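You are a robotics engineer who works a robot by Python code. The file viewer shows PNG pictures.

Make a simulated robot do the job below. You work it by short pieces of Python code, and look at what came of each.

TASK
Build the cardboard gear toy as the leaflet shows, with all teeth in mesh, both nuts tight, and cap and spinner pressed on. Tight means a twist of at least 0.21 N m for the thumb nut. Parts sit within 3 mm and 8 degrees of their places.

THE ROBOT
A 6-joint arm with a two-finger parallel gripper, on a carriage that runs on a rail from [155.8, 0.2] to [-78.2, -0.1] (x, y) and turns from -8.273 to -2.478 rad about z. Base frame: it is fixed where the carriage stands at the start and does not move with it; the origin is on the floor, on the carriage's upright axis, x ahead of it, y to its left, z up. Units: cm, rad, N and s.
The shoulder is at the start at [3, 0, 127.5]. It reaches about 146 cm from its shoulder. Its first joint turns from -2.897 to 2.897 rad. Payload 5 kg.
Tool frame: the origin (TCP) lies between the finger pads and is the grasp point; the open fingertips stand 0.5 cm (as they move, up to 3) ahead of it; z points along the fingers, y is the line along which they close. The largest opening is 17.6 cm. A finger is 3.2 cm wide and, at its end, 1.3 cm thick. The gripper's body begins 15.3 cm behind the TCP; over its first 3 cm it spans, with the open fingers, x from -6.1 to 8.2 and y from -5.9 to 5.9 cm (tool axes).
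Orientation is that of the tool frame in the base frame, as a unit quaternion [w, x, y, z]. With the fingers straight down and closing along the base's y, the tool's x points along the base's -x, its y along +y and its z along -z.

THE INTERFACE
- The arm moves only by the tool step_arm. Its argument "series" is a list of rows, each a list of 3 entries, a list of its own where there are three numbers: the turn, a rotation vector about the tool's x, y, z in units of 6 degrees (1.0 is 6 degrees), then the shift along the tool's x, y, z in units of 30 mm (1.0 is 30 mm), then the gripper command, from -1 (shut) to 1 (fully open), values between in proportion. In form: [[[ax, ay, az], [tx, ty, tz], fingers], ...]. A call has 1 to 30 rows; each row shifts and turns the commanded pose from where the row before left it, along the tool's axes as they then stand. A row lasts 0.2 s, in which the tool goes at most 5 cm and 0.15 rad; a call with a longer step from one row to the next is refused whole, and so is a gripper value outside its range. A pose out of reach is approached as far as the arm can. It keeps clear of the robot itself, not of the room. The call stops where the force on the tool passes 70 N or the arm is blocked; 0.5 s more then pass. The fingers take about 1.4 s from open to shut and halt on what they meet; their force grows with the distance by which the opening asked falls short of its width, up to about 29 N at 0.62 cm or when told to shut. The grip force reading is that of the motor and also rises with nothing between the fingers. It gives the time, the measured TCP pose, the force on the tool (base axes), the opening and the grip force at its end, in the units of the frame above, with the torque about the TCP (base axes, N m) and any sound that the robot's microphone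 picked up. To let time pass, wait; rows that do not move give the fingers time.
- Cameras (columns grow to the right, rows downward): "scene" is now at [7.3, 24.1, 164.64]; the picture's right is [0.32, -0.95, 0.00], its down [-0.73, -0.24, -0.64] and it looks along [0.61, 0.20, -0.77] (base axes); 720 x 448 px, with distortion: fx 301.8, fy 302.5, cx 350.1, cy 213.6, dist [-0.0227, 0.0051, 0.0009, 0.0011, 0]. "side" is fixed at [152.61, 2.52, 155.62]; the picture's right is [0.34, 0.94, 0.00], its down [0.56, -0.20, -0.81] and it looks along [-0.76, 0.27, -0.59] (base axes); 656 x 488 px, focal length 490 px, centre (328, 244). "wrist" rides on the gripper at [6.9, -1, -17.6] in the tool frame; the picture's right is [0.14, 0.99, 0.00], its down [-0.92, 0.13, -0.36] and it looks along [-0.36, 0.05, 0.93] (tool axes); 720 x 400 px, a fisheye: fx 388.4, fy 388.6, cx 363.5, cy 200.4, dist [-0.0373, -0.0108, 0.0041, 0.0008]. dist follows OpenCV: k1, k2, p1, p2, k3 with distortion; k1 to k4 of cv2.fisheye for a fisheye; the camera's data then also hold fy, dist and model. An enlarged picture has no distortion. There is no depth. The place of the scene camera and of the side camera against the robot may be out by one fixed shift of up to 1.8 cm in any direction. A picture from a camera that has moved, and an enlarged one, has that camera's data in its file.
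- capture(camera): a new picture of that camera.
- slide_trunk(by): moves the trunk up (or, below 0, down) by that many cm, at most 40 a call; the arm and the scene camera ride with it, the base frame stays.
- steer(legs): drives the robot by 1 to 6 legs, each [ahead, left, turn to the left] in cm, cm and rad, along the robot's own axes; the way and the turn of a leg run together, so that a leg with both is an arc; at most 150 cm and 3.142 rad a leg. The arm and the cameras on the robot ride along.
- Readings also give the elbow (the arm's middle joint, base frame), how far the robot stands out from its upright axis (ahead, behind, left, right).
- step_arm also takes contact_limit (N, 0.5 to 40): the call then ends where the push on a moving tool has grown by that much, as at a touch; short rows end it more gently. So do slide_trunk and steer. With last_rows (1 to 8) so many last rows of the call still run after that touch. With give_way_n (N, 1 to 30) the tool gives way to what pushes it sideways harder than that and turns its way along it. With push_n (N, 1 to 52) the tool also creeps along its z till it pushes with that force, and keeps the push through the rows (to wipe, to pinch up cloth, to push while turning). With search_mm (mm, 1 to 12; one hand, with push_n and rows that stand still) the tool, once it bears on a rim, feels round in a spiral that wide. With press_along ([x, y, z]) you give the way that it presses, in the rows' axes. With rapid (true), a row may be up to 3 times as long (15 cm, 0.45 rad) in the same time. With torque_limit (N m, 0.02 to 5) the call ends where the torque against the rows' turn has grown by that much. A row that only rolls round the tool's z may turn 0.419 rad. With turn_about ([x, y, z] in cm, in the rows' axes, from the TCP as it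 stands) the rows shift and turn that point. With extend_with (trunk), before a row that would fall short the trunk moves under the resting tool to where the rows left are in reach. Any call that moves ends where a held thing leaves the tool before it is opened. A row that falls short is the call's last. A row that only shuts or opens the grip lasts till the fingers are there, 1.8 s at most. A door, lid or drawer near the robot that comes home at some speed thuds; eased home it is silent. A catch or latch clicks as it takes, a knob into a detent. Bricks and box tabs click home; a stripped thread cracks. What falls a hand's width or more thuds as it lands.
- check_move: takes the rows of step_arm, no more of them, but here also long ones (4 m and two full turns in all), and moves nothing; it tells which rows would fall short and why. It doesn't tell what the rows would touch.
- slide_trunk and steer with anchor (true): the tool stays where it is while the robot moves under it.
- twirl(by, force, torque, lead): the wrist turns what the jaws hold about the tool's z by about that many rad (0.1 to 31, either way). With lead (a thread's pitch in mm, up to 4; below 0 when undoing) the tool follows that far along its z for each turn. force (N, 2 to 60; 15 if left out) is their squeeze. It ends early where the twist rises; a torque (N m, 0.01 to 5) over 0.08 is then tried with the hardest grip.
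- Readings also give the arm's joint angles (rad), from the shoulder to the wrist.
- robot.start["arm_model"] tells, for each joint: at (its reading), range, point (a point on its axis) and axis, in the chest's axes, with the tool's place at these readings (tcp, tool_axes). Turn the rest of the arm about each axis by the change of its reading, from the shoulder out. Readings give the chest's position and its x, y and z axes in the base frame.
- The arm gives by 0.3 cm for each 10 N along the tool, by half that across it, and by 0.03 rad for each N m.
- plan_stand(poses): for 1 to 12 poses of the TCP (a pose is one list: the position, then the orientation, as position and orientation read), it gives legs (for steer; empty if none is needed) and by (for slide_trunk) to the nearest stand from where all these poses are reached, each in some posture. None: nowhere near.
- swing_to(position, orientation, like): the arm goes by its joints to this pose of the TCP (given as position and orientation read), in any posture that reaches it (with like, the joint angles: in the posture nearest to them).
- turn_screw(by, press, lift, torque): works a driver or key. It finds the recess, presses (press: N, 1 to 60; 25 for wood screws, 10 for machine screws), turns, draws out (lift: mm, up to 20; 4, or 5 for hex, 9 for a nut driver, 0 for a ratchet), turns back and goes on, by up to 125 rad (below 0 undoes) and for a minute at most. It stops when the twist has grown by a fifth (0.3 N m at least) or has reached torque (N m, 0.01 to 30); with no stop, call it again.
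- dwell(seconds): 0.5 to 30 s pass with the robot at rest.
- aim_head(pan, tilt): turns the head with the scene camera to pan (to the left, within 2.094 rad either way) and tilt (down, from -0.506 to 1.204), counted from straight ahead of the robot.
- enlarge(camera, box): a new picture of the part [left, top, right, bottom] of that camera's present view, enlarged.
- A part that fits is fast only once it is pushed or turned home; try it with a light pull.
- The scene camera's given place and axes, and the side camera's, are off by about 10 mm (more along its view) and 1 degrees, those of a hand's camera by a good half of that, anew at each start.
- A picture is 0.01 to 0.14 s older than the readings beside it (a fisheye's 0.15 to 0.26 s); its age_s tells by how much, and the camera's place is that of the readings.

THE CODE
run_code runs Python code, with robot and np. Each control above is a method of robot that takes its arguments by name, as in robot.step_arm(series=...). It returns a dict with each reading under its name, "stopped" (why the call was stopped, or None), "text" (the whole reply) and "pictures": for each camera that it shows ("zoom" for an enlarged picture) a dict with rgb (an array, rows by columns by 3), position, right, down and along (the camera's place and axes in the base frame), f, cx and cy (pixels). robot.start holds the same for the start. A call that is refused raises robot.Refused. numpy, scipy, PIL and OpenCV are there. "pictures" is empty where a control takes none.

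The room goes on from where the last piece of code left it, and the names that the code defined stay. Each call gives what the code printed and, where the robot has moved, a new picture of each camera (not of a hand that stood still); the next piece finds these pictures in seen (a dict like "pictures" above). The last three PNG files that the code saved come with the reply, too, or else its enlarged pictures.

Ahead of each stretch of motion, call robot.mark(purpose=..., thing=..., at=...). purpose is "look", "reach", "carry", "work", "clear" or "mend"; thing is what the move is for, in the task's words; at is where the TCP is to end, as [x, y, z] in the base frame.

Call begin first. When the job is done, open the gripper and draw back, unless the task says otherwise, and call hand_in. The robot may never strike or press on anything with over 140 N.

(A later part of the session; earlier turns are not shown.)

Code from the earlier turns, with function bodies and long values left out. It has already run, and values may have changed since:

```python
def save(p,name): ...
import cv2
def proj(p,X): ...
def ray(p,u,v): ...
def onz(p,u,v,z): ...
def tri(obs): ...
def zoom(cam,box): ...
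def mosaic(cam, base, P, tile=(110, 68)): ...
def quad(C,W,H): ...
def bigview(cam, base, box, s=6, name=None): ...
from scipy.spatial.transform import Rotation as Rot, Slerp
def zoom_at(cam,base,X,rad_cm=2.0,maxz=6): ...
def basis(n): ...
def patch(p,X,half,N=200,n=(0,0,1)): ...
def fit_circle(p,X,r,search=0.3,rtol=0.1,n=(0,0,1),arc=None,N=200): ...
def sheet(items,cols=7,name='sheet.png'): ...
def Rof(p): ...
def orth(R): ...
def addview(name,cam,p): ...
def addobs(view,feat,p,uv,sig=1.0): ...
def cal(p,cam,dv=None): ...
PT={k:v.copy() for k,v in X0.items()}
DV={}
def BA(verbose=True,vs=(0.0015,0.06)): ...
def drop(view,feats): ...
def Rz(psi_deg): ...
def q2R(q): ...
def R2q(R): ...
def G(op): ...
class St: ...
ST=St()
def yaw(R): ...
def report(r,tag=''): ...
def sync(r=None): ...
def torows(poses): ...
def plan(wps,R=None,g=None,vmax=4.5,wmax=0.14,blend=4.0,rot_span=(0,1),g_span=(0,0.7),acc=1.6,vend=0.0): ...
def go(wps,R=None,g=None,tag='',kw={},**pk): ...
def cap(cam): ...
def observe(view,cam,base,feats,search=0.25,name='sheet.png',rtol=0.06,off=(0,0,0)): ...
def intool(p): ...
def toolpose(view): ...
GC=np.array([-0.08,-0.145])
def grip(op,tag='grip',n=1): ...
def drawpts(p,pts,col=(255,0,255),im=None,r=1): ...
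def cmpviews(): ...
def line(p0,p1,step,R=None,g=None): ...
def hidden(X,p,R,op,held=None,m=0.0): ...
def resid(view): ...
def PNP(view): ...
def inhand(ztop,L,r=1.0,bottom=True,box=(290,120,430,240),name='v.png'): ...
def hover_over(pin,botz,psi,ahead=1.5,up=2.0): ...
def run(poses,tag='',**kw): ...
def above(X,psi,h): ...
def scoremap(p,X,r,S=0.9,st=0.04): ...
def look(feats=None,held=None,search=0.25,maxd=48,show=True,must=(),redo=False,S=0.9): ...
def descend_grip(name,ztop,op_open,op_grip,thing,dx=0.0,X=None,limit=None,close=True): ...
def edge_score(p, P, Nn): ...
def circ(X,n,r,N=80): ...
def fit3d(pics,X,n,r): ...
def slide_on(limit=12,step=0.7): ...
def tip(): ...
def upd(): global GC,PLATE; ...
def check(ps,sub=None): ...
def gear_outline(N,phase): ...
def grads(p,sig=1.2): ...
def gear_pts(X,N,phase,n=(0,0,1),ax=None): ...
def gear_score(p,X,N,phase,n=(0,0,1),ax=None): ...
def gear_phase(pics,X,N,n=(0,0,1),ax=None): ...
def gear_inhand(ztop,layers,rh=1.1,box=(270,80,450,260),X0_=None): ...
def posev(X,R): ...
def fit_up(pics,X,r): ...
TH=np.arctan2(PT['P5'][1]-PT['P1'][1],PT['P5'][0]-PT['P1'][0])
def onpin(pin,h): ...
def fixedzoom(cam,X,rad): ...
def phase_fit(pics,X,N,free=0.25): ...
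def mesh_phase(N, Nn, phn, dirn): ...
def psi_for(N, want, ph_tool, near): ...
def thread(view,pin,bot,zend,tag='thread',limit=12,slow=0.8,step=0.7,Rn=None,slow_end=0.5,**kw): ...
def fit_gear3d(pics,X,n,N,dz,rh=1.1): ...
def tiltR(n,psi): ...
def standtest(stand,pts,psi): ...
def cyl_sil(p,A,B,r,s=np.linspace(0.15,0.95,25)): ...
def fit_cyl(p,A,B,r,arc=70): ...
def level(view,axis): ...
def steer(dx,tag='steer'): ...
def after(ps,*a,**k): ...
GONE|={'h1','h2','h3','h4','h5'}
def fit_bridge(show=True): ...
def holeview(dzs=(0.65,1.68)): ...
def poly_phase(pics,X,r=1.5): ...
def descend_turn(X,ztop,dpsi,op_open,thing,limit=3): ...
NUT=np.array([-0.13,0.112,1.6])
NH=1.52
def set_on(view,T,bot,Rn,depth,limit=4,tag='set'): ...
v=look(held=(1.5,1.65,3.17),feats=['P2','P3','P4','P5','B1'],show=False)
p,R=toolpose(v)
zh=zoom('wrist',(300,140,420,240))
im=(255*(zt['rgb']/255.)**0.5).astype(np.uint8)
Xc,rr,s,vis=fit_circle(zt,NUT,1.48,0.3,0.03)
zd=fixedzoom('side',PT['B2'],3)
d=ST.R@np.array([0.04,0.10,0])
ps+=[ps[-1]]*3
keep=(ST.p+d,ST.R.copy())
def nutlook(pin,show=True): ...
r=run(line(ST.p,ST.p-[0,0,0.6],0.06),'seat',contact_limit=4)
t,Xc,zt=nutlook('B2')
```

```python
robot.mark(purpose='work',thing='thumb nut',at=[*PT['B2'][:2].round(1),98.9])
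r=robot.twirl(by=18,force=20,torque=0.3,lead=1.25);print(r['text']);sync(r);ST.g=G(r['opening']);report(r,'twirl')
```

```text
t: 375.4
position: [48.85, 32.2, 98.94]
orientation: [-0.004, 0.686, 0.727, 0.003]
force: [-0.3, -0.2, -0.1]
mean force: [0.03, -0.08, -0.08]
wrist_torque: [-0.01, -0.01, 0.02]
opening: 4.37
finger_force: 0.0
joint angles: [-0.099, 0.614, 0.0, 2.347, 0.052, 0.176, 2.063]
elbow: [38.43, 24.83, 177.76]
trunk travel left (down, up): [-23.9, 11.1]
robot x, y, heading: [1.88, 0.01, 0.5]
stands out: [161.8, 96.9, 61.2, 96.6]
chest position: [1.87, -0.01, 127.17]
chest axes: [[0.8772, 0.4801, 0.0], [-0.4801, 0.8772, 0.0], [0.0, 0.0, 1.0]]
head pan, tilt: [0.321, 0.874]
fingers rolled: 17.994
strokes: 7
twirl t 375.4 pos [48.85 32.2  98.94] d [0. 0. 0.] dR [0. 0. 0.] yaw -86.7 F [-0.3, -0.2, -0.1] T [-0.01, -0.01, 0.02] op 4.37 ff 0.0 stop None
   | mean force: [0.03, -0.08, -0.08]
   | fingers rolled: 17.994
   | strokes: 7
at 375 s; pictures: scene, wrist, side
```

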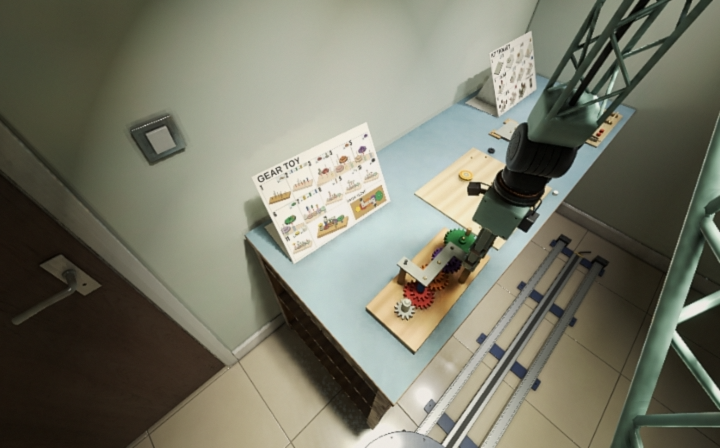

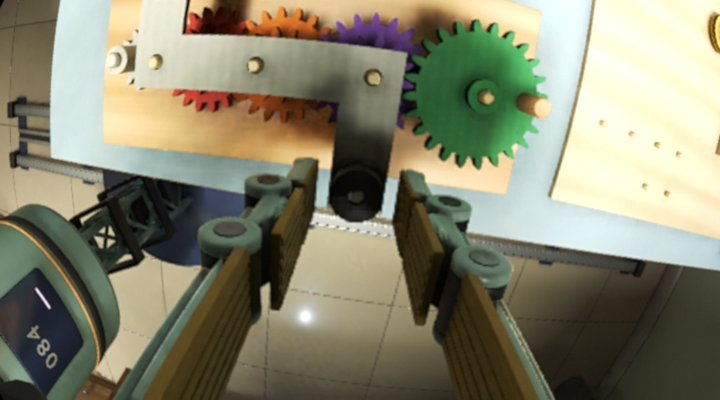

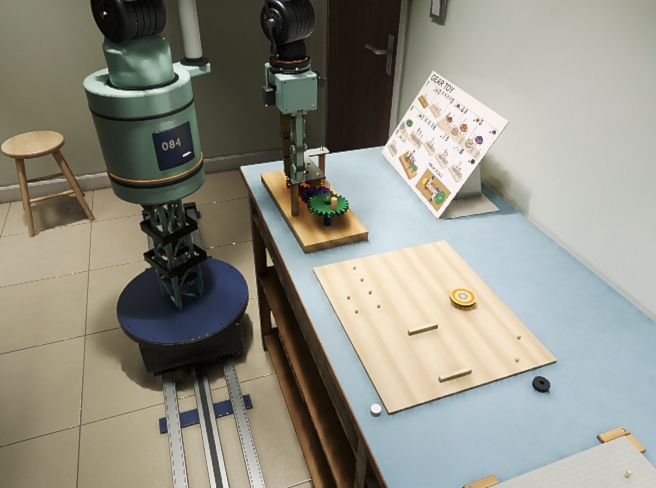

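```python
v=look(feats=['P2','P3','P4','P5'],show=False);p,R=toolpose(v);print('bolt',(R.T@(PT['B2']-p)).round(3))
zh=zoom('wrist',(300,140,420,240));zt=intool(zh);im=(255*(zt['rgb']/255.)**0.5).astype(np.uint8);save(im,'a.png')
Xc,rr,s,vis=fit_circle(zt,NUT,1.48,0.3,0.04);print('nut',Xc.round(3),round(rr,3),round(s,1))
zd=fixedzoom('side',PT['B2'],2);zs=fixedzoom('scene',PT['B2'],2)
save(np.vstack([(255*(zd['rgb'][100:400]/255.)**0.6).astype(np.uint8),(255*(zs['rgb'][75:375,32:688]/255.)**0.6).astype(np.uint8)]),'b.png')
```

```text
W42 n 4 vs cmd [-0.18  0.15 -0.19] [ 0.06  0.08 -0.12] vs read [-0.18  0.15 -0.19] res mm {'P2': 0.2, 'P3': 0.6, 'P4': 0.2, 'P5': 0.3} GC [0.01 0.1 ]
bolt [0.031 0.108 1.61 ]
nut [0.014 0.082 1.6  ] 1.471 4.1
at 375 s; pictures: a.png, b.png
```

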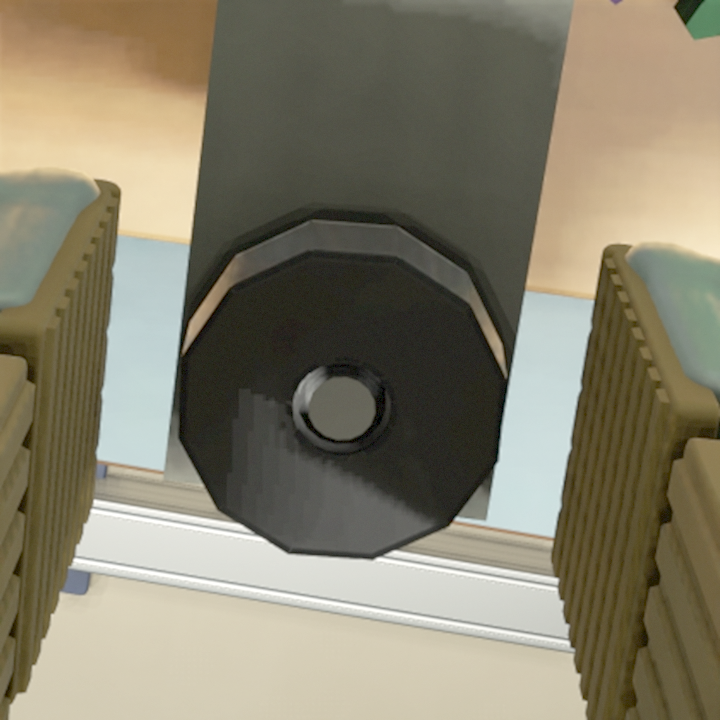

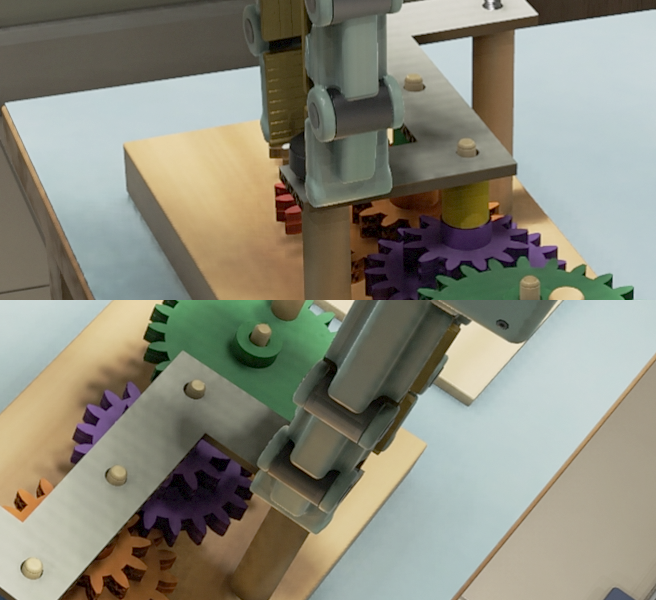

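```python
r=robot.twirl(by=12,force=20,torque=0.3,lead=1.0);print(r['text']);sync(r);ST.g=G(r['opening']);report(r,'twirl')
```

```text
t: 417.8
position: [48.77, 32.11, 98.8]
orientation: [-0.008, 0.521, 0.853, 0.003]
force: [-0.3, 0.5, 0.0]
mean force: [0.14, -0.07, 0.1]
wrist_torque: [0.0, -0.03, 0.0]
opening: 4.3
finger_force: 0.1
joint angles: [-0.094, 0.616, 0.0, 2.347, 0.093, 0.18, 1.6]
elbow: [38.52, 24.69, 177.77]
trunk travel left (down, up): [-23.9, 11.1]
robot x, y, heading: [1.88, 0.01, 0.5]
stands out: [161.8, 96.9, 61.2, 96.6]
chest position: [1.87, -0.01, 127.17]
chest axes: [[0.8772, 0.4801, 0.0], [-0.4801, 0.8772, 0.0], [0.0, 0.0, 1.0]]
head pan, tilt: [0.321, 0.874]
fingers rolled: 8.657
strokes: 5
stopped: it turns too hard, or the strokes slip, at about 0.28 N m
twirl t 417.8 pos [48.77 32.11 98.8 ] d [0. 0. 0.] dR [0. 0. 0.] yaw -62.8 F [-0.3, 0.5, 0.0] T [0.0, -0.03, 0.0] op 4.3 ff 0.1 stop it turns too hard, or the strokes slip, at about 0.28 N m
   | mean force: [0.14, -0.07, 0.1]
   | fingers rolled: 8.657
   | strokes: 5
   | stopped: it turns too hard, or the strokes slip, at about 0.28 N m
at 418 s; pictures: scene, wrist, side
```

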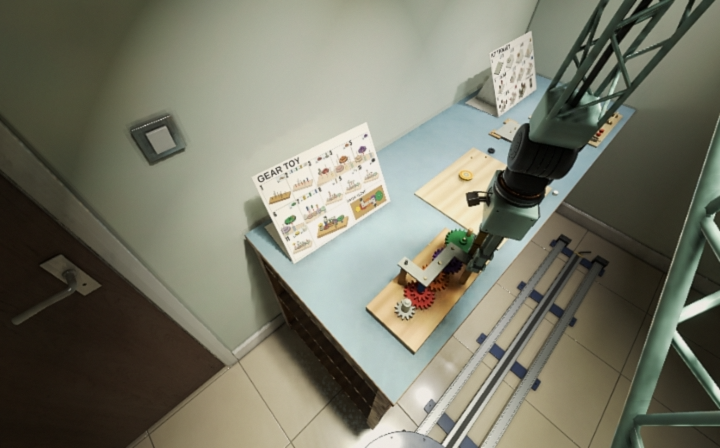

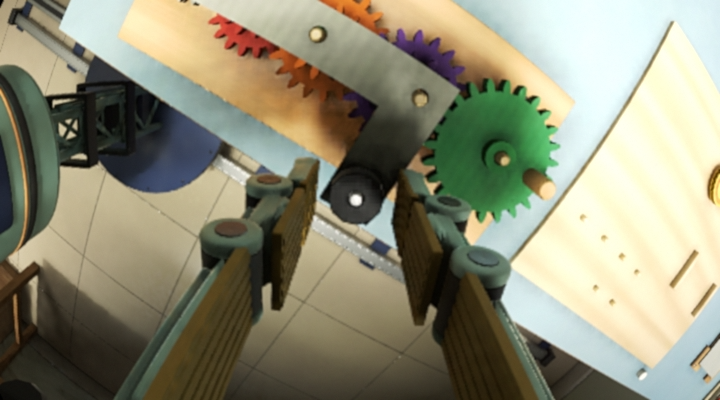

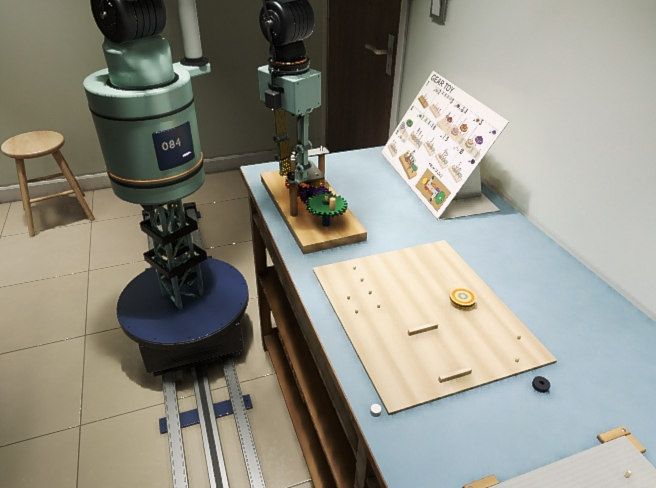

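```python
PT0={k:PT[k].copy() for k in PT}
def plate_obs(cam,base,dv,feats,search=0.9):
    out={};items=[]
    for k in feats:
        z=zoom_at(cam,cal(base,cam,dv),PT[k],2.0)
        if z is None:continue
        z=cal(z,cam,dv);im=patch(z,PT[k],1.5,200);cv2.drawMarker(im,(100,100),(255,0,255),markerSize=8);items.append((cam[:2]+' '+k,im));out[k]=z
    return out,items
W=cap('wrist');o1,i1=plate_obs('wrist',W,None,['P3','P4','P5','B2']);o2,i2=plate_obs('scene',cap('scene'),None,['P2','P3','P4','P5','B1','bc3','bc4','bc1']);o3,i3=plate_obs('side',cap('side'),DV['B0'],['bc1','bc2','bc4','P5'])
sheet(i1+i2+i3,8,'a.png')
zh=zoom('wrist',(300,140,420,240));save((255*(zh['rgb']/255.)**0.5).astype(np.uint8),'b.png')
```

```text
at 418 s; pictures: a.png, b.png
```

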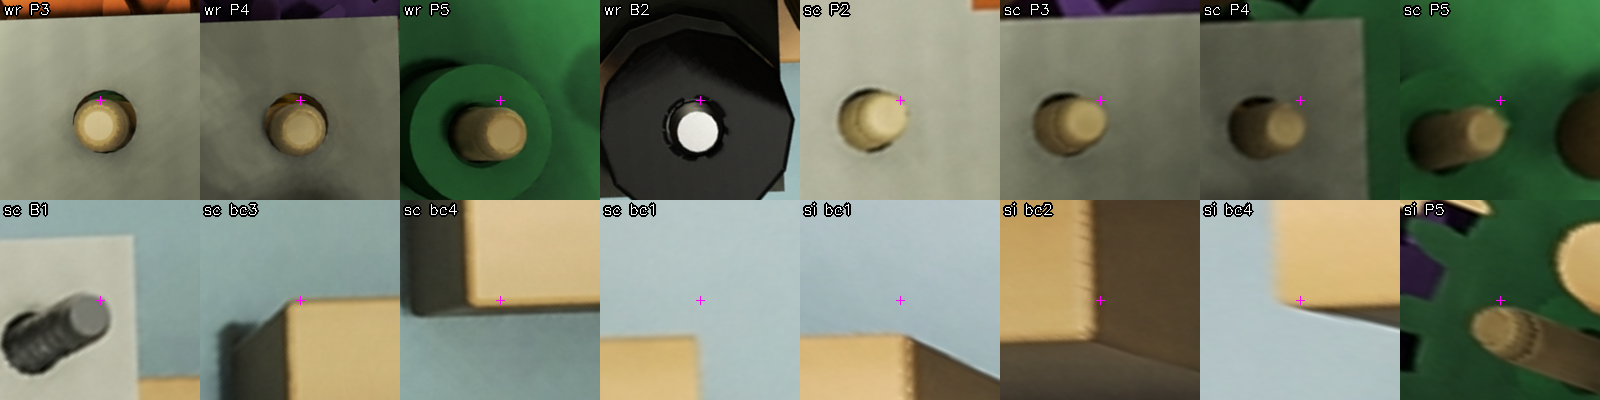

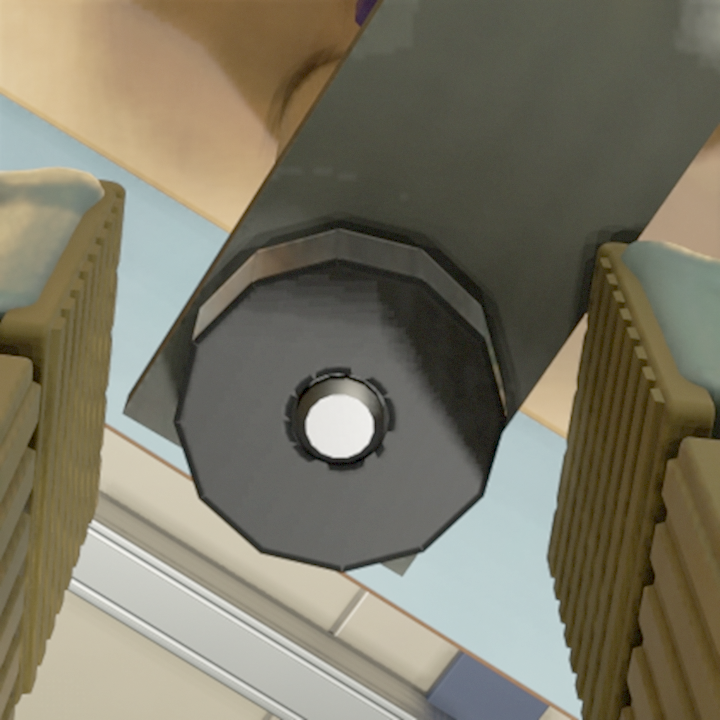

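```python
TOY=['P1','P2','P3','P4','P5','B1','B2','bc1','bc2','bc3','bc4']
def move_toy(th_deg,dx,dy):
    global TH
    c=PT['P3'].copy();M=Rot.from_rotvec([0,0,np.radians(th_deg)]).as_matrix()
    for k in TOY:PT[k]=M@(PT[k]-c)+c+[dx,dy,0]
    TH+=np.radians(th_deg)
move_toy(-0.72,0.0,-0.32)
BA_real=BA
def BA(*a,**k): pass
v=look(feats=['P3','P4','P5','B2'],must=['B2']);p,R=toolpose(v);t=R.T@(PT['B2']-p);print('bolt',t.round(3))
zt=intool(zoom('wrist',(300,140,420,240)))
Xc,rr,s,vis=fit_circle(zt,np.array([t[0],t[1],1.6]),1.48,0.3,0.04);print('nut',Xc.round(3),round(rr,3),round(s,1))
cs_=np.array([onz(zt,u,v_,1.6) for u,v_ in[(339,260),(422,280),(484,338),(507,422),(483,497),(422,551),(341,570),(262,552),(201,496),(177,421),(196,342),(258,282)]])
c_=cs_.mean(0);print(c_,np.linalg.norm((cs_-c_)[:,:2],axis=1).round(2),((np.degrees(np.arctan2(*(cs_-c_)[:,1::-1].T))+15)%30-15).round(0))
```

```text
W43 n 4 vs cmd [-0.18 -0.09 -0.18] [ 0.05 -0.02  0.05] vs read [-0.18 -0.09 -0.18] res mm {'P3': 0.2, 'P4': 0.1, 'P5': 0.2, 'B2': 0.1} GC [0.01 0.1 ]
bolt [-0.085  0.084  1.476]
nut [-0.089  0.075  1.6  ] 1.471 3.7
[-0.08861365  0.09598059  1.6       ] [1.49 1.49 1.48 1.49 1.49 1.48 1.48 1.49 1.47 1.47 1.47 1.48] [-8. -9. -9. -6. -7. -7. -7. -8. -8. -8. -7. -6.]
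at 418 s; pictures: sheet.png
```

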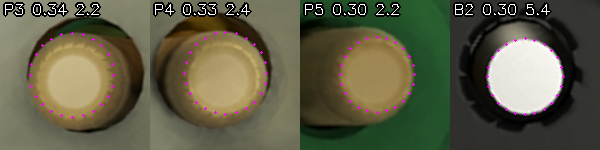

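```python
robot.mark(purpose='work',thing='thumb nut',at=ST.p.round(1).tolist())
def roll(deg,n,shift=np.zeros(3),g=None):
    return [(ST.p+shift*(i+1)/n,ST.R@Rot.from_rotvec([0,0,np.radians(deg)*(i+1)/n]).as_matrix(),ST.g if g is None else g) for i in range(n)]
r=run(roll(7.5,4,ST.R@np.array([-0.08,0,0]),G(3.6)),'square')
r=grip(0)
r=run(roll(9,15),'twist',torque_limit=0.3)
print(r['text'])
```

```text
square t 419.1 pos [48.77 32.1  98.8 ] d [-0.04  0.06  0.  ] dR [ 0.04 -0.05  0.03] yaw -70.3 F [-0.1, -0.4, 0.7] T [-0.01, 0.03, -0.02] op 3.62 ff 0.1 stop None
   | joints allow a turn about the tool's z of: [1.222, -4.712]
grip t 419.8 pos [48.78 32.11 98.81] d [-0.03  0.07  0.01] dR [ 0.04 -0.05  0.03] yaw -70.3 F [-0.3, 0.9, -0.5] T [-0.02, 0.03, 0.0] op 2.9 ff 28.0 stop None
   | mean force: [0.38, 0.05, 0.23]
   | joints allow a turn about the tool's z of: [1.222, -4.712]
twist t 424.7 pos [48.91 32.07 98.88] d [0.1  0.03 0.08] dR [-0.26  0.01  0.53] yaw -78.8 F [-0.8, -3.3, -1.1] T [-0.14, -0.02, 0.09] op 2.89 ff 28.8 stop None
   | joints allow a turn about the tool's z of: [1.047, -4.887]
t: 424.7
position: [48.91, 32.07, 98.88]
orientation: [-0.007, 0.635, 0.773, 0.0]
force: [-0.8, -3.3, -1.1]
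wrist_torque: [-0.14, -0.02, 0.09]
opening: 2.89
finger_force: 28.8
joint angles: [-0.093, 0.618, 0.0, 2.346, 0.087, 0.183, 1.885]
elbow: [38.89, 24.48, 177.74]
joints allow a turn about the tool's z of: [1.047, -4.887]
trunk travel left (down, up): [-23.9, 11.1]
robot x, y, heading: [1.89, 0.01, 0.5]
stands out: [161.8, 96.9, 61.2, 96.6]
chest position: [1.87, 0.01, 127.17]
chest axes: [[0.8772, 0.4801, 0.0], [-0.4801, 0.8772, -0.0001], [0.0, 0.0001, 1.0]]
head pan, tilt: [0.321, 0.874]
at 425 s; pictures: scene, wrist, side
```

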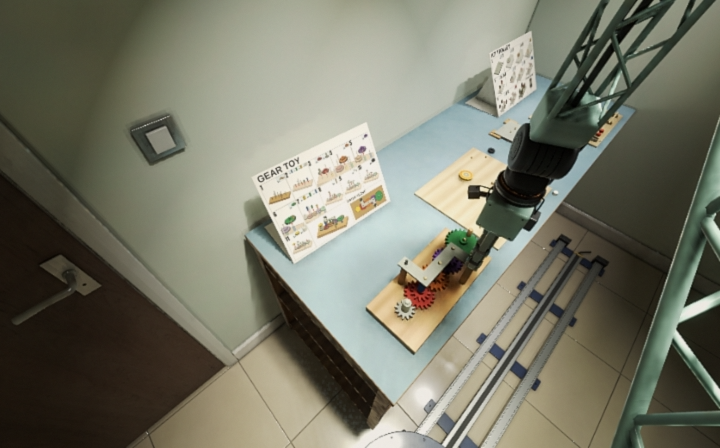

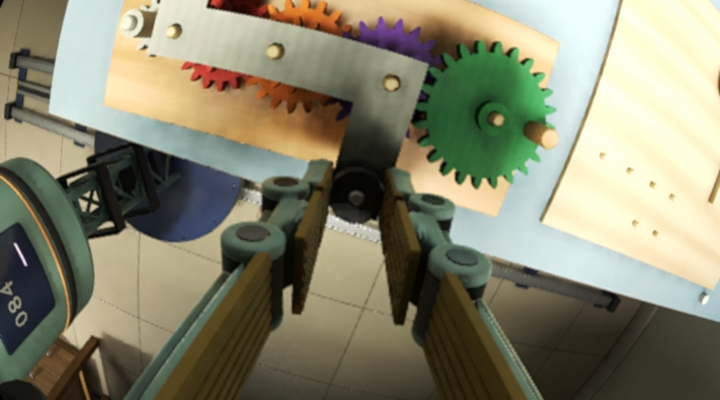

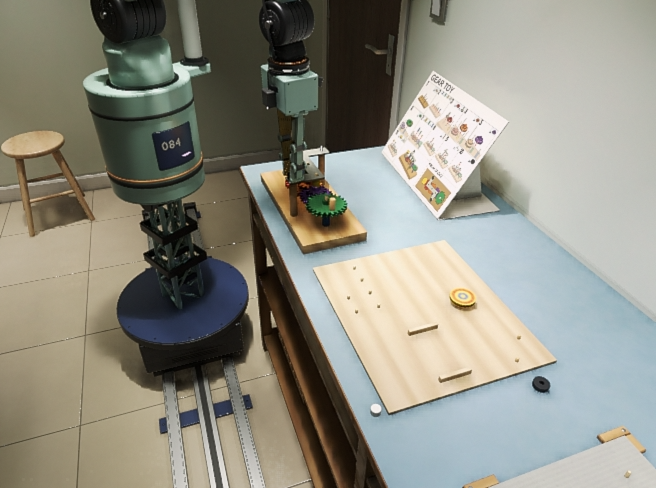

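```python
v=look(feats=['P2','P3','P4','P5','B2'],must=['B2'],show=False);p,R=toolpose(v);t=R.T@(PT['B2']-p);print('bolt',t.round(3))
zh=zoom('wrist',(300,140,420,240));zt=intool(zh);save((255*(zh['rgb']/255.)**0.5).astype(np.uint8),'b.png')
Xc,rr,s,vis=fit_circle(zt,np.array([t[0],t[1],1.6]),1.48,0.3,0.04);print('nut',Xc.round(3),round(rr,3),round(s,1),poly_phase([zt],Xc,1.5))
o3,i3=plate_obs('side',cap('side'),DV['B0'],['bc1','bc2','bc4']);sheet(i3,8,'a.png')
for i in range(3):
    r=robot.capture(camera='side');print(r.get('wrist_torque'),r.get('force'))
```

```text
W44 n 5 vs cmd [-0.24 -0.   -0.1 ] [0.04 0.12 0.46] vs read [-0.34 -0.04 -0.18] res mm {'P2': 0.8, 'P3': 1.2, 'P4': 0.2, 'P5': 0.2, 'B2': 0.5} GC [0.01 0.1 ]
bolt [-0.077  0.129  1.556]
nut [-0.041  0.084  1.6  ] 1.47 3.2 (np.float64(7.499999999999999), np.float64(2.85), np.float64(1.86))
None None
None None
None None
at 425 s; pictures: b.png, a.png
```

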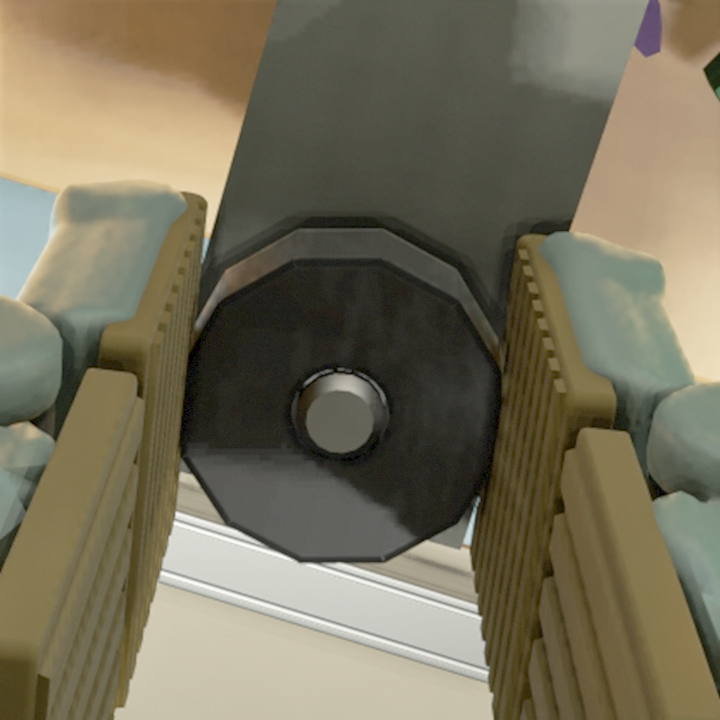

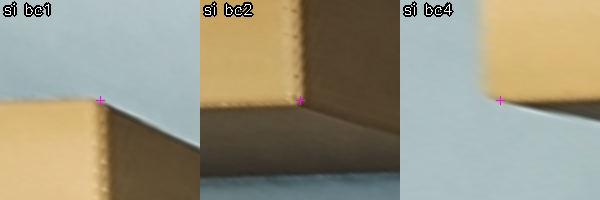

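```python
r=run(roll(22,11),'twist',torque_limit=0.2)
zh=zoom('wrist',(300,140,420,240));zt=intool(zh)
Xc,rr,s,vis=fit_circle(zt,np.array([t[0],t[1],1.6]),1.48,0.3,0.04);print('nut',Xc.round(3),round(rr,3),round(s,1),poly_phase([zt],Xc,1.5))
o3,i3=plate_obs('side',cap('side'),DV['B0'],['bc1','bc2','bc4']);sheet(i3,8,'a.png')
```

```text
twist t 427.4 pos [48.9  32.05 98.88] d [0. 0. 0.] dR [0. 0. 0.] yaw -90.2 F [0.0, 2.6, -0.2] T [0.1, 0.13, 0.06] op 2.92 ff 28.8 stop stopped in row 8: the torque grew by the amount asked; the commanded pose is now the measured one
   | joints allow a turn about the tool's z of: [0.873, -5.061]
   | stopped in row 8: the torque grew by the amount asked; the commanded pose is now the measured one
nut [-0.082  0.079  1.6  ] 1.469 3.2 (np.float64(27.5), np.float64(2.89), np.float64(1.85))
at 427 s; pictures: scene, wrist, side, a.png
```

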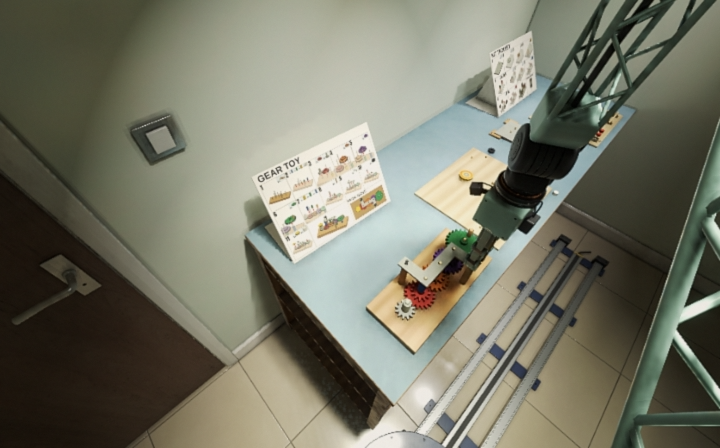

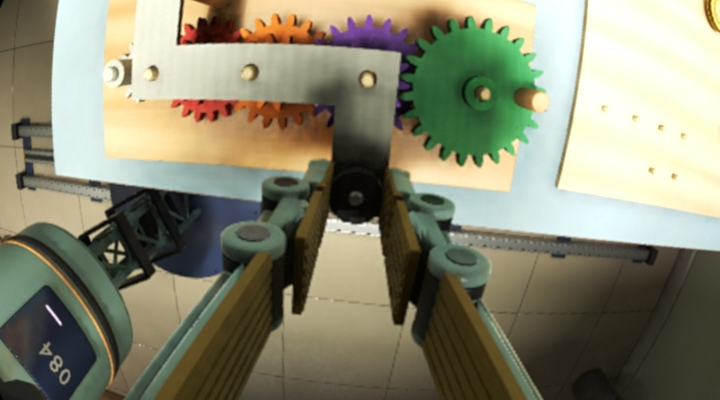

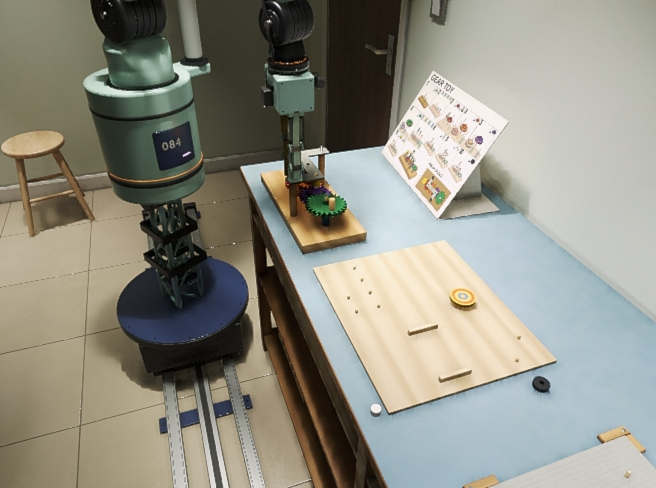

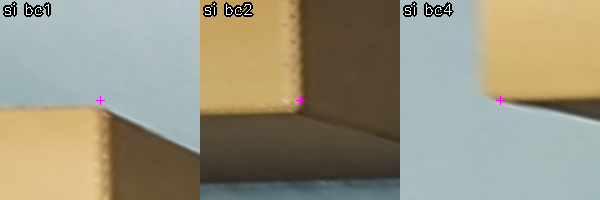

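```python
move_toy(-0.17,0.0,-0.07)
ST.g=-1.0;ST.p=ST.p+[-0.1,0,-0.1]
robot.mark(purpose='clear',thing='thumb nut',at=[*ST.p[:2].round(1),103])
r=grip(4.3,'open')
hv=above(PT['n2'],15,6.0);dx=17.0;h2=hv-[dx,0,0]
robot.mark(purpose='reach',thing='thumb nut',at=[*hv[:2].round(1),85.3])
ps=after(line(ST.p,ST.p+[0,0,1.0],0.5),[[ST.p[0],ST.p[1],104.5],[h2[0]-5,h2[1]-3,101],h2],Rz(15),G(4.4),blend=3,rot_span=(0.1,0.9),g_span=(0.2,0.8));ck=check(ps+[(h2-[0,0,4.5],Rz(15),ST.g)]);print(len(ps),ck,h2,PT['spin'])
```

```text
open t 428.0 pos [48.91 32.05 98.88] d [0.11 0.   0.1 ] dR [-0.24 -0.08  0.  ] yaw -90.2 F [0.4, -1.0, 0.3] T [-0.01, -0.01, -0.01] op 4.27 ff 0.1 stop None
   | mean force: [-0.19, -0.27, 0.13]
   | joints allow a turn about the tool's z of: [0.873, -5.061]
21 every row is in reach [96.3291543  58.76309122 89.67732218] [89.97077753 57.05520684 84.81992177]
at 428 s; pictures: scene, wrist, side
```

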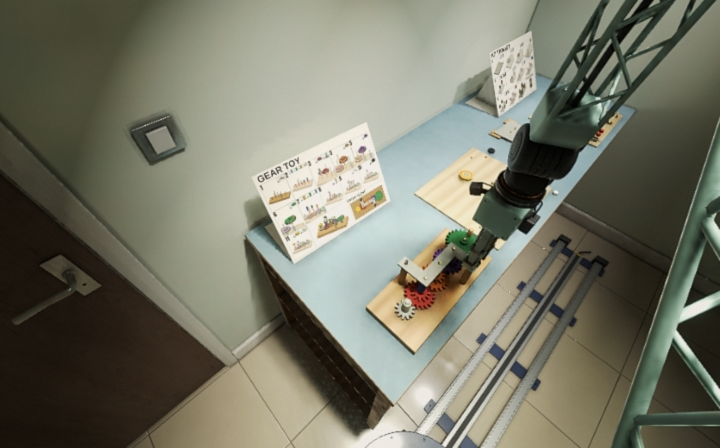

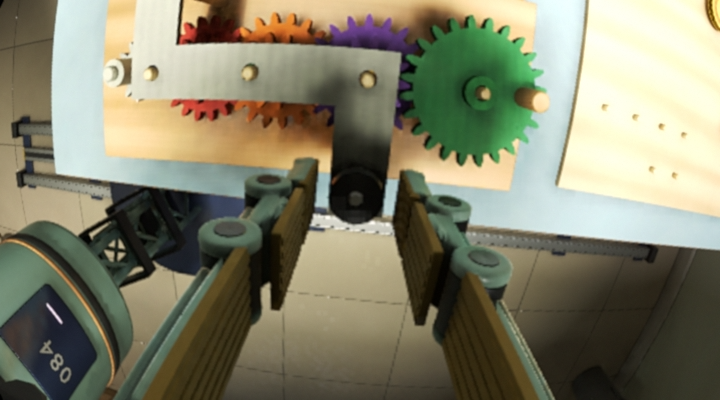

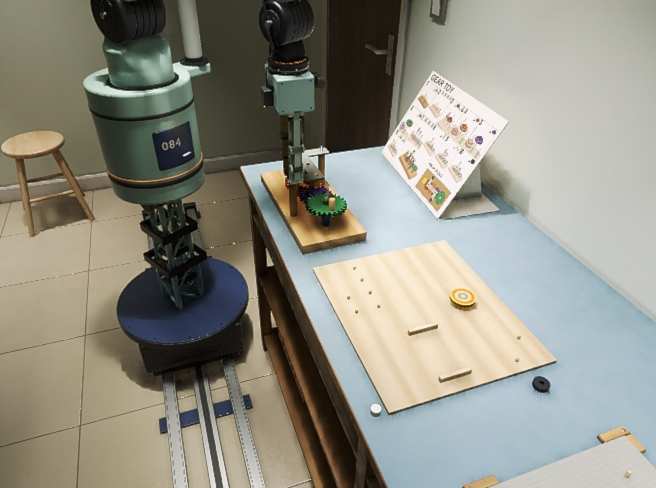

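```python
zd1=fixedzoom('side',PT['spin']-[0,0,1],2);zd2=fixedzoom('side',PT['cap']-[0,0,0.5],2);zs1=fixedzoom('scene',PT['spin'],2)
save(np.hstack([cv2.resize(zd1['rgb'][130:360,190:470],None,fx=2,fy=2),cv2.resize(zd2['rgb'][130:360,190:470],None,fx=2,fy=2)]),'a.png')
r=run(ps,'to n2');r=steer(dx);v=look(must=['n2']);p,R=toolpose(v);print(R.T@(PT['n2']-p))
zn=cal(ST.Z['n2'],'wrist',DV[v]);Xn,rr,s,vis=fit_circle(zn,PT['n2'],1.48,0.3,0.03);print(Xn-PT['n2'],rr,poly_phase([zn],Xn),yaw(R))
```

```text
to n2 t 432.7 pos [96.3  58.62 89.71] d [-0.03 -0.14  0.03] dR [-0.24  0.08  0.17] yaw 15.2 F [1.0, 0.6, -0.4] T [-0.03, 0.01, 0.03] op 4.39 ff 0.2 stop None
   | joints allow a turn about the tool's z of: [2.618, -3.316]
steer t 434.5 pos [112.8   59.24  89.68] d [0.18 0.08 0.  ] dR [-0.11 -0.02  0.16] yaw 15.4 F [0.3, -0.3, -0.7] T [0.02, -0.06, -0.01] op 4.39 ff 0.1 stop None
base [18.52, -0.21, 0.503] [18.4, 0.1, 127.28] dh 0.24
W45 n 1 vs cmd [-0.09 -0.08  0.11] [-0.06 -0.01  0.  ] vs read [-0.27 -0.16  0.11] res mm {'n2': 0.0} GC [0.01 0.1 ]
[-0.67384511 -0.41379304  6.10831904]
[-0.029754  0.007266  0.      ] 1.472612 (np.float64(9.5), np.float64(2.78), np.float64(2.29)) 15.24576601652165
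at 434 s; pictures: scene, wrist, side, a.png, sheet.png
```

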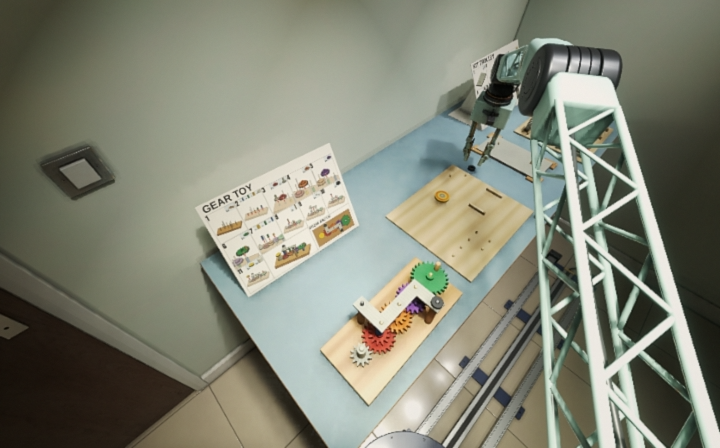

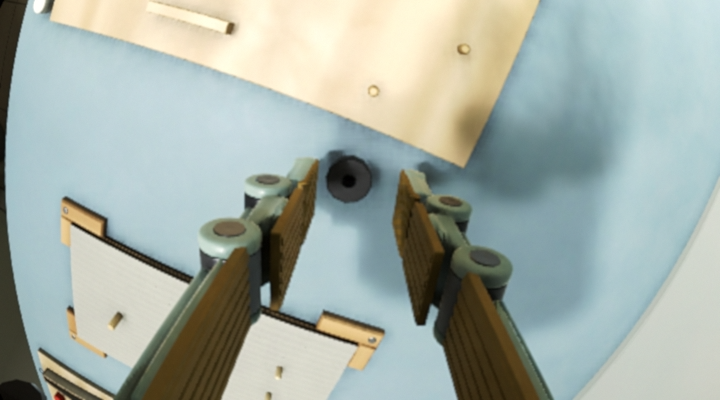

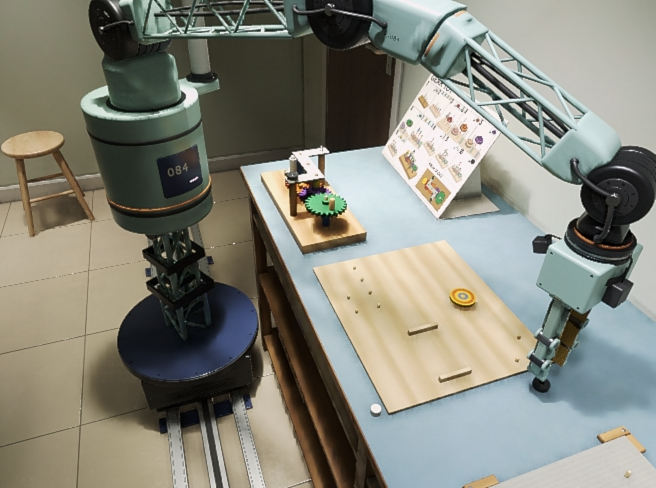

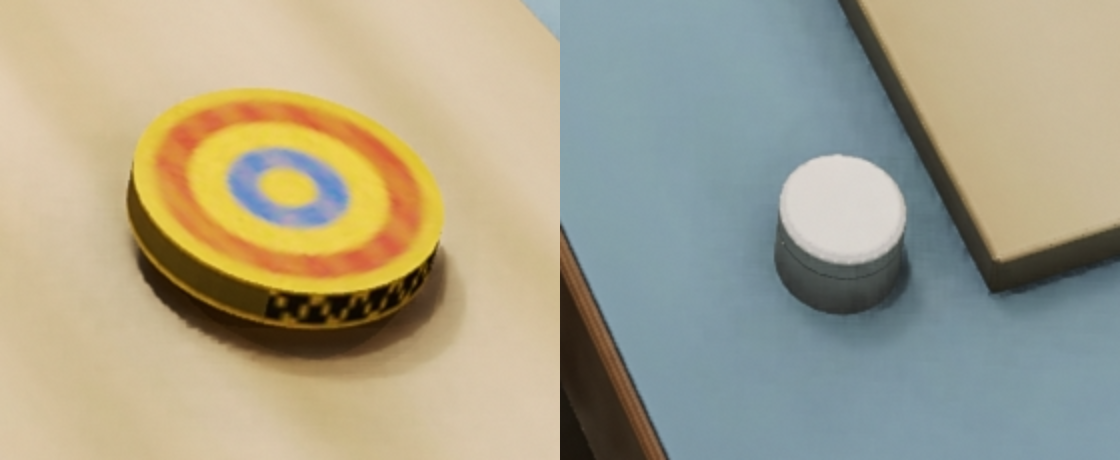

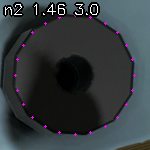

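```python
r=descend_turn(Xn,1.65,9.2,4.2,'thumb nut')
if not r['stopped']:
    r=grip(2.3);GONE.add('n2')
    psi=55;hov=hover_over('B1',3.17,psi,ahead=1.7,up=1.7);dx=-18.0;h2=hov-[dx,0,0]
    robot.mark(purpose='carry',thing='thumb nut',at=[*PT['B1'][:2].round(1),99.1])
    ps=plan([[ST.p[0]-0.3,ST.p[1]-0.1,100],[h2[0]+5,h2[1]+1,104.5],h2],Rz(psi),blend=6,rot_span=(0.2,0.9));ck=check(ps+[(h2-[1,1,3.5],Rz(psi),ST.g)]);print(ck,hov)
    if 'every row' in ck:
        r=run(ps,'carry');r=steer(dx);v=look(held=(1.5,1.65,3.17),must=['B1'],feats=['P2','P3','P4','P5','B1','B2'])
        zh=zoom('wrist',(300,125,420,235));zt=intool(zh);im=(255*(zt['rgb']/255.)**0.5).astype(np.uint8)
        Xc,rr,s,vis=fit_circle(zt,np.array([*GC,1.65]),1.47,0.3,0.03);print(Xc,rr,s)
        save(drawpts(zt,circ(Xc,[0,0,1],1.47,36)[0],im=im),'a.png')
        p,R=toolpose(v);print(R.T@(PT['B1']-p),R.T@[0,0,-1],ST.r['joint angles'])
```

```text
descend [ 0.78 -0.3  -4.46]
down t 437.4 pos [113.45  58.96  85.21] d [ 0.05  0.1  -0.01] dR [-0.36  0.04  0.04] yaw 24.5 F [-0.4, -0.9, -0.3] T [-0.01, 0.01, -0.02] op 4.19 ff 0.1 stop None
   | joints allow a turn about the tool's z of: [2.793, -3.142]
grip t 438.2 pos [113.45  58.95  85.21] d [ 0.05  0.09 -0.01] dR [-0.36  0.04  0.04] yaw 24.5 F [0.9, -0.2, -0.1] T [0.02, -0.01, 0.0] op 2.93 ff 24.8 stop None
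   | mean force: [0.47, 0.08, 0.27]
   | joints allow a turn about the tool's z of: [2.793, -3.142]
every row is in reach [ 36.59200563  45.32868362 102.00027635]
carry t 442.5 pos [ 54.39  45.19 102.07] d [-0.2  -0.14  0.07] dR [-0.05 -0.15  0.03] yaw 55.0 F [0.9, 0.2, 0.8] T [-0.13, 0.04, 0.01] op 2.93 ff 25.2 stop None
   | joints allow a turn about the tool's z of: [2.967, -2.967]
steer t 444.1 pos [ 36.38  44.87 102.25] d [-0.13 -0.32  0.25] dR [-0.05  0.1  -0.12] yaw 54.7 F [0.6, 0.1, -0.5] T [0.02, -0.01, 0.01] op 2.93 ff 24.5 stop None
base [0.06, 0.15, 0.5] [0.18, -0.02, 127.24] dh -0.22
W46 n 4 vs cmd [-0.39 -0.39  0.18] [-0.07  0.09  0.05] vs read [-0.26 -0.06 -0.07] res mm {'P2': 0.6, 'P3': 0.3, 'B1': 0.2, 'B2': 0.2} GC [0.01 0.1 ]
[0.12080639 0.09187493 1.65      ] 1.4883826875 3.2129523754119873
[1.00369724 0.0054639  5.05239526] [-1.84595492e-03 -6.32297904e-04  9.99998096e-01] [-0.412, 0.564, 0.0, 2.318, 0.0, 0.264, -0.045]
at 444 s; pictures: scene, wrist, side, sheet.png, a.png
```

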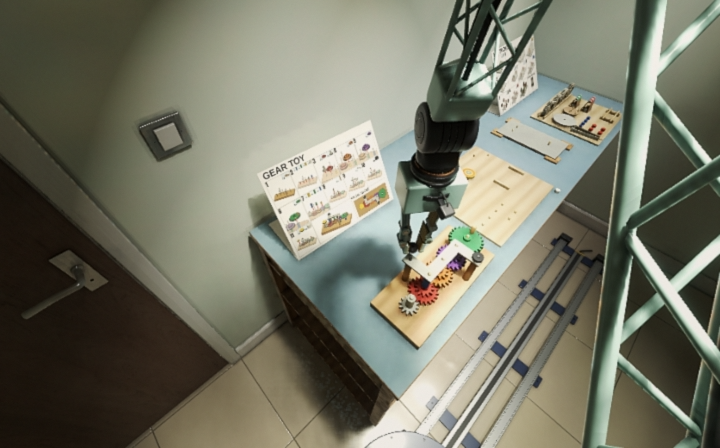

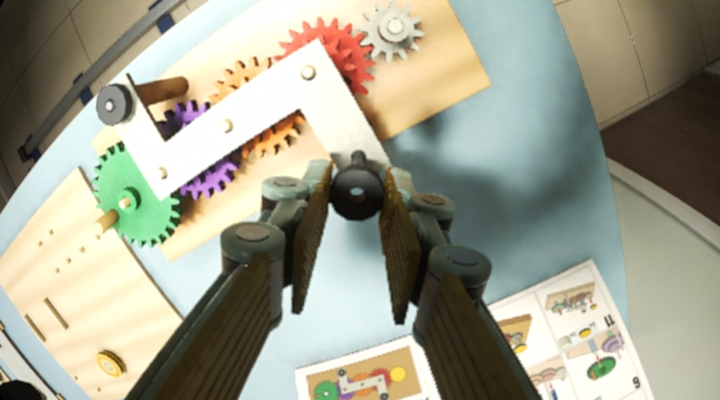

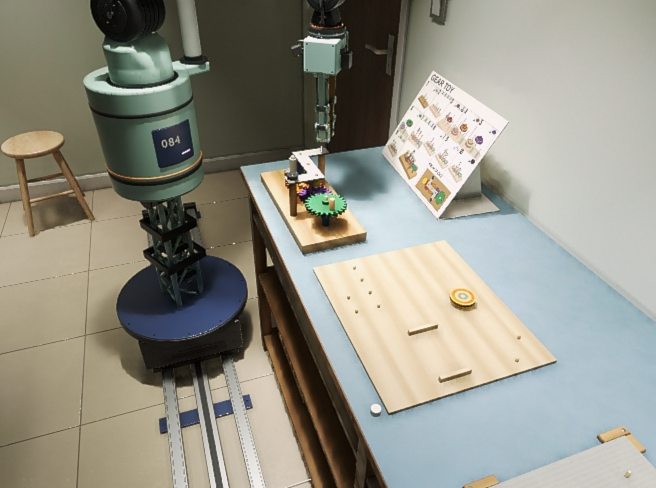

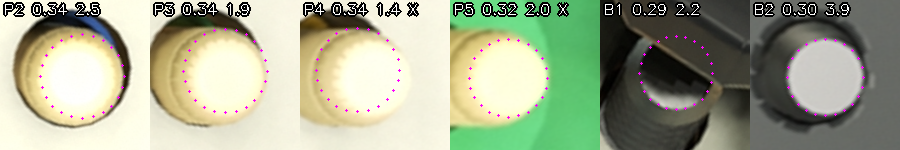

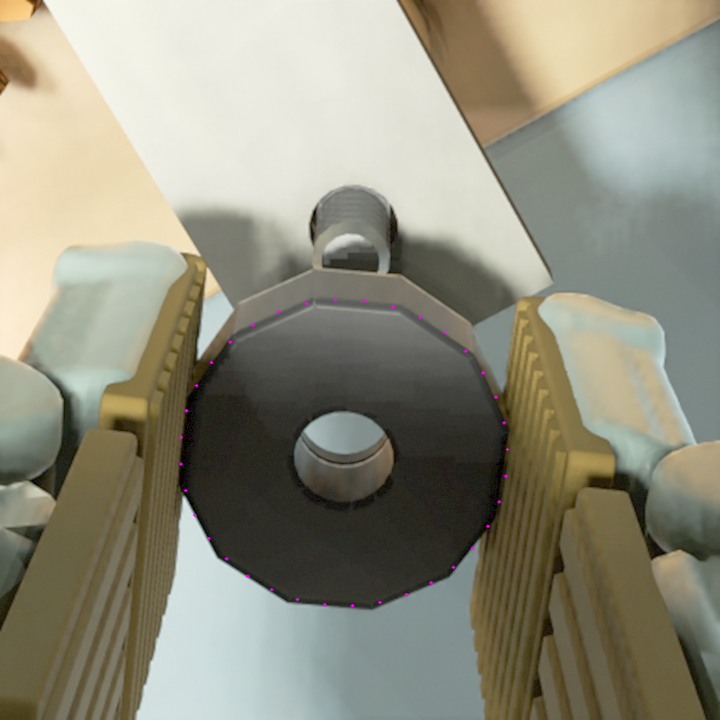

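```python
ST.p=ST.p+[-0.25,-0.3,0.2]
NUT=np.array([0.15,0.095,1.57])
robot.mark(purpose='carry',thing='thumb nut',at=[*PT['B1'][:2].round(1),99.1])
r=set_on(v,PT['B1'],NUT+[0,0,NH],Rz(55),1.25,limit=5)
t,Xc,zt=nutlook('B1')
```

```text
shift [-0.42 -0.75 -1.96] entry z 100.24
set t 449.6 pos [35.89 44.08 99.07] d [ 0.05 -0.06  0.  ] dR [ 0.    0.   -0.33] yaw 54.7 F [-1.8, 0.9, 0.1] T [0.02, 0.03, 0.01] op 2.93 ff 25.3 stop stopped in row 24: the force on the tool changed by as much as was asked; the commanded pose now lies on the row's line, as far along as the tool got
   | joints allow a turn about the tool's z of: [2.967, -2.967]
   | stopped in row 24: the force on the tool changed by as much as was asked; the commanded pose now lies on the row's line, as far along as the tool got
W47 n 4 vs cmd [-0.11 -0.04 -0.07] [ 0.02  0.07 -0.27] vs read [-0.16  0.03 -0.07] res mm {'P2': 0.9, 'P3': 1.0, 'P5': 0.3, 'B2': 0.1} GC [0.01 0.1 ]
bolt [0.215 0.09  1.872]
nut [0.15  0.089 1.57 ] 1.482 3.2
at 450 s; pictures: scene, wrist, side, a.png
```

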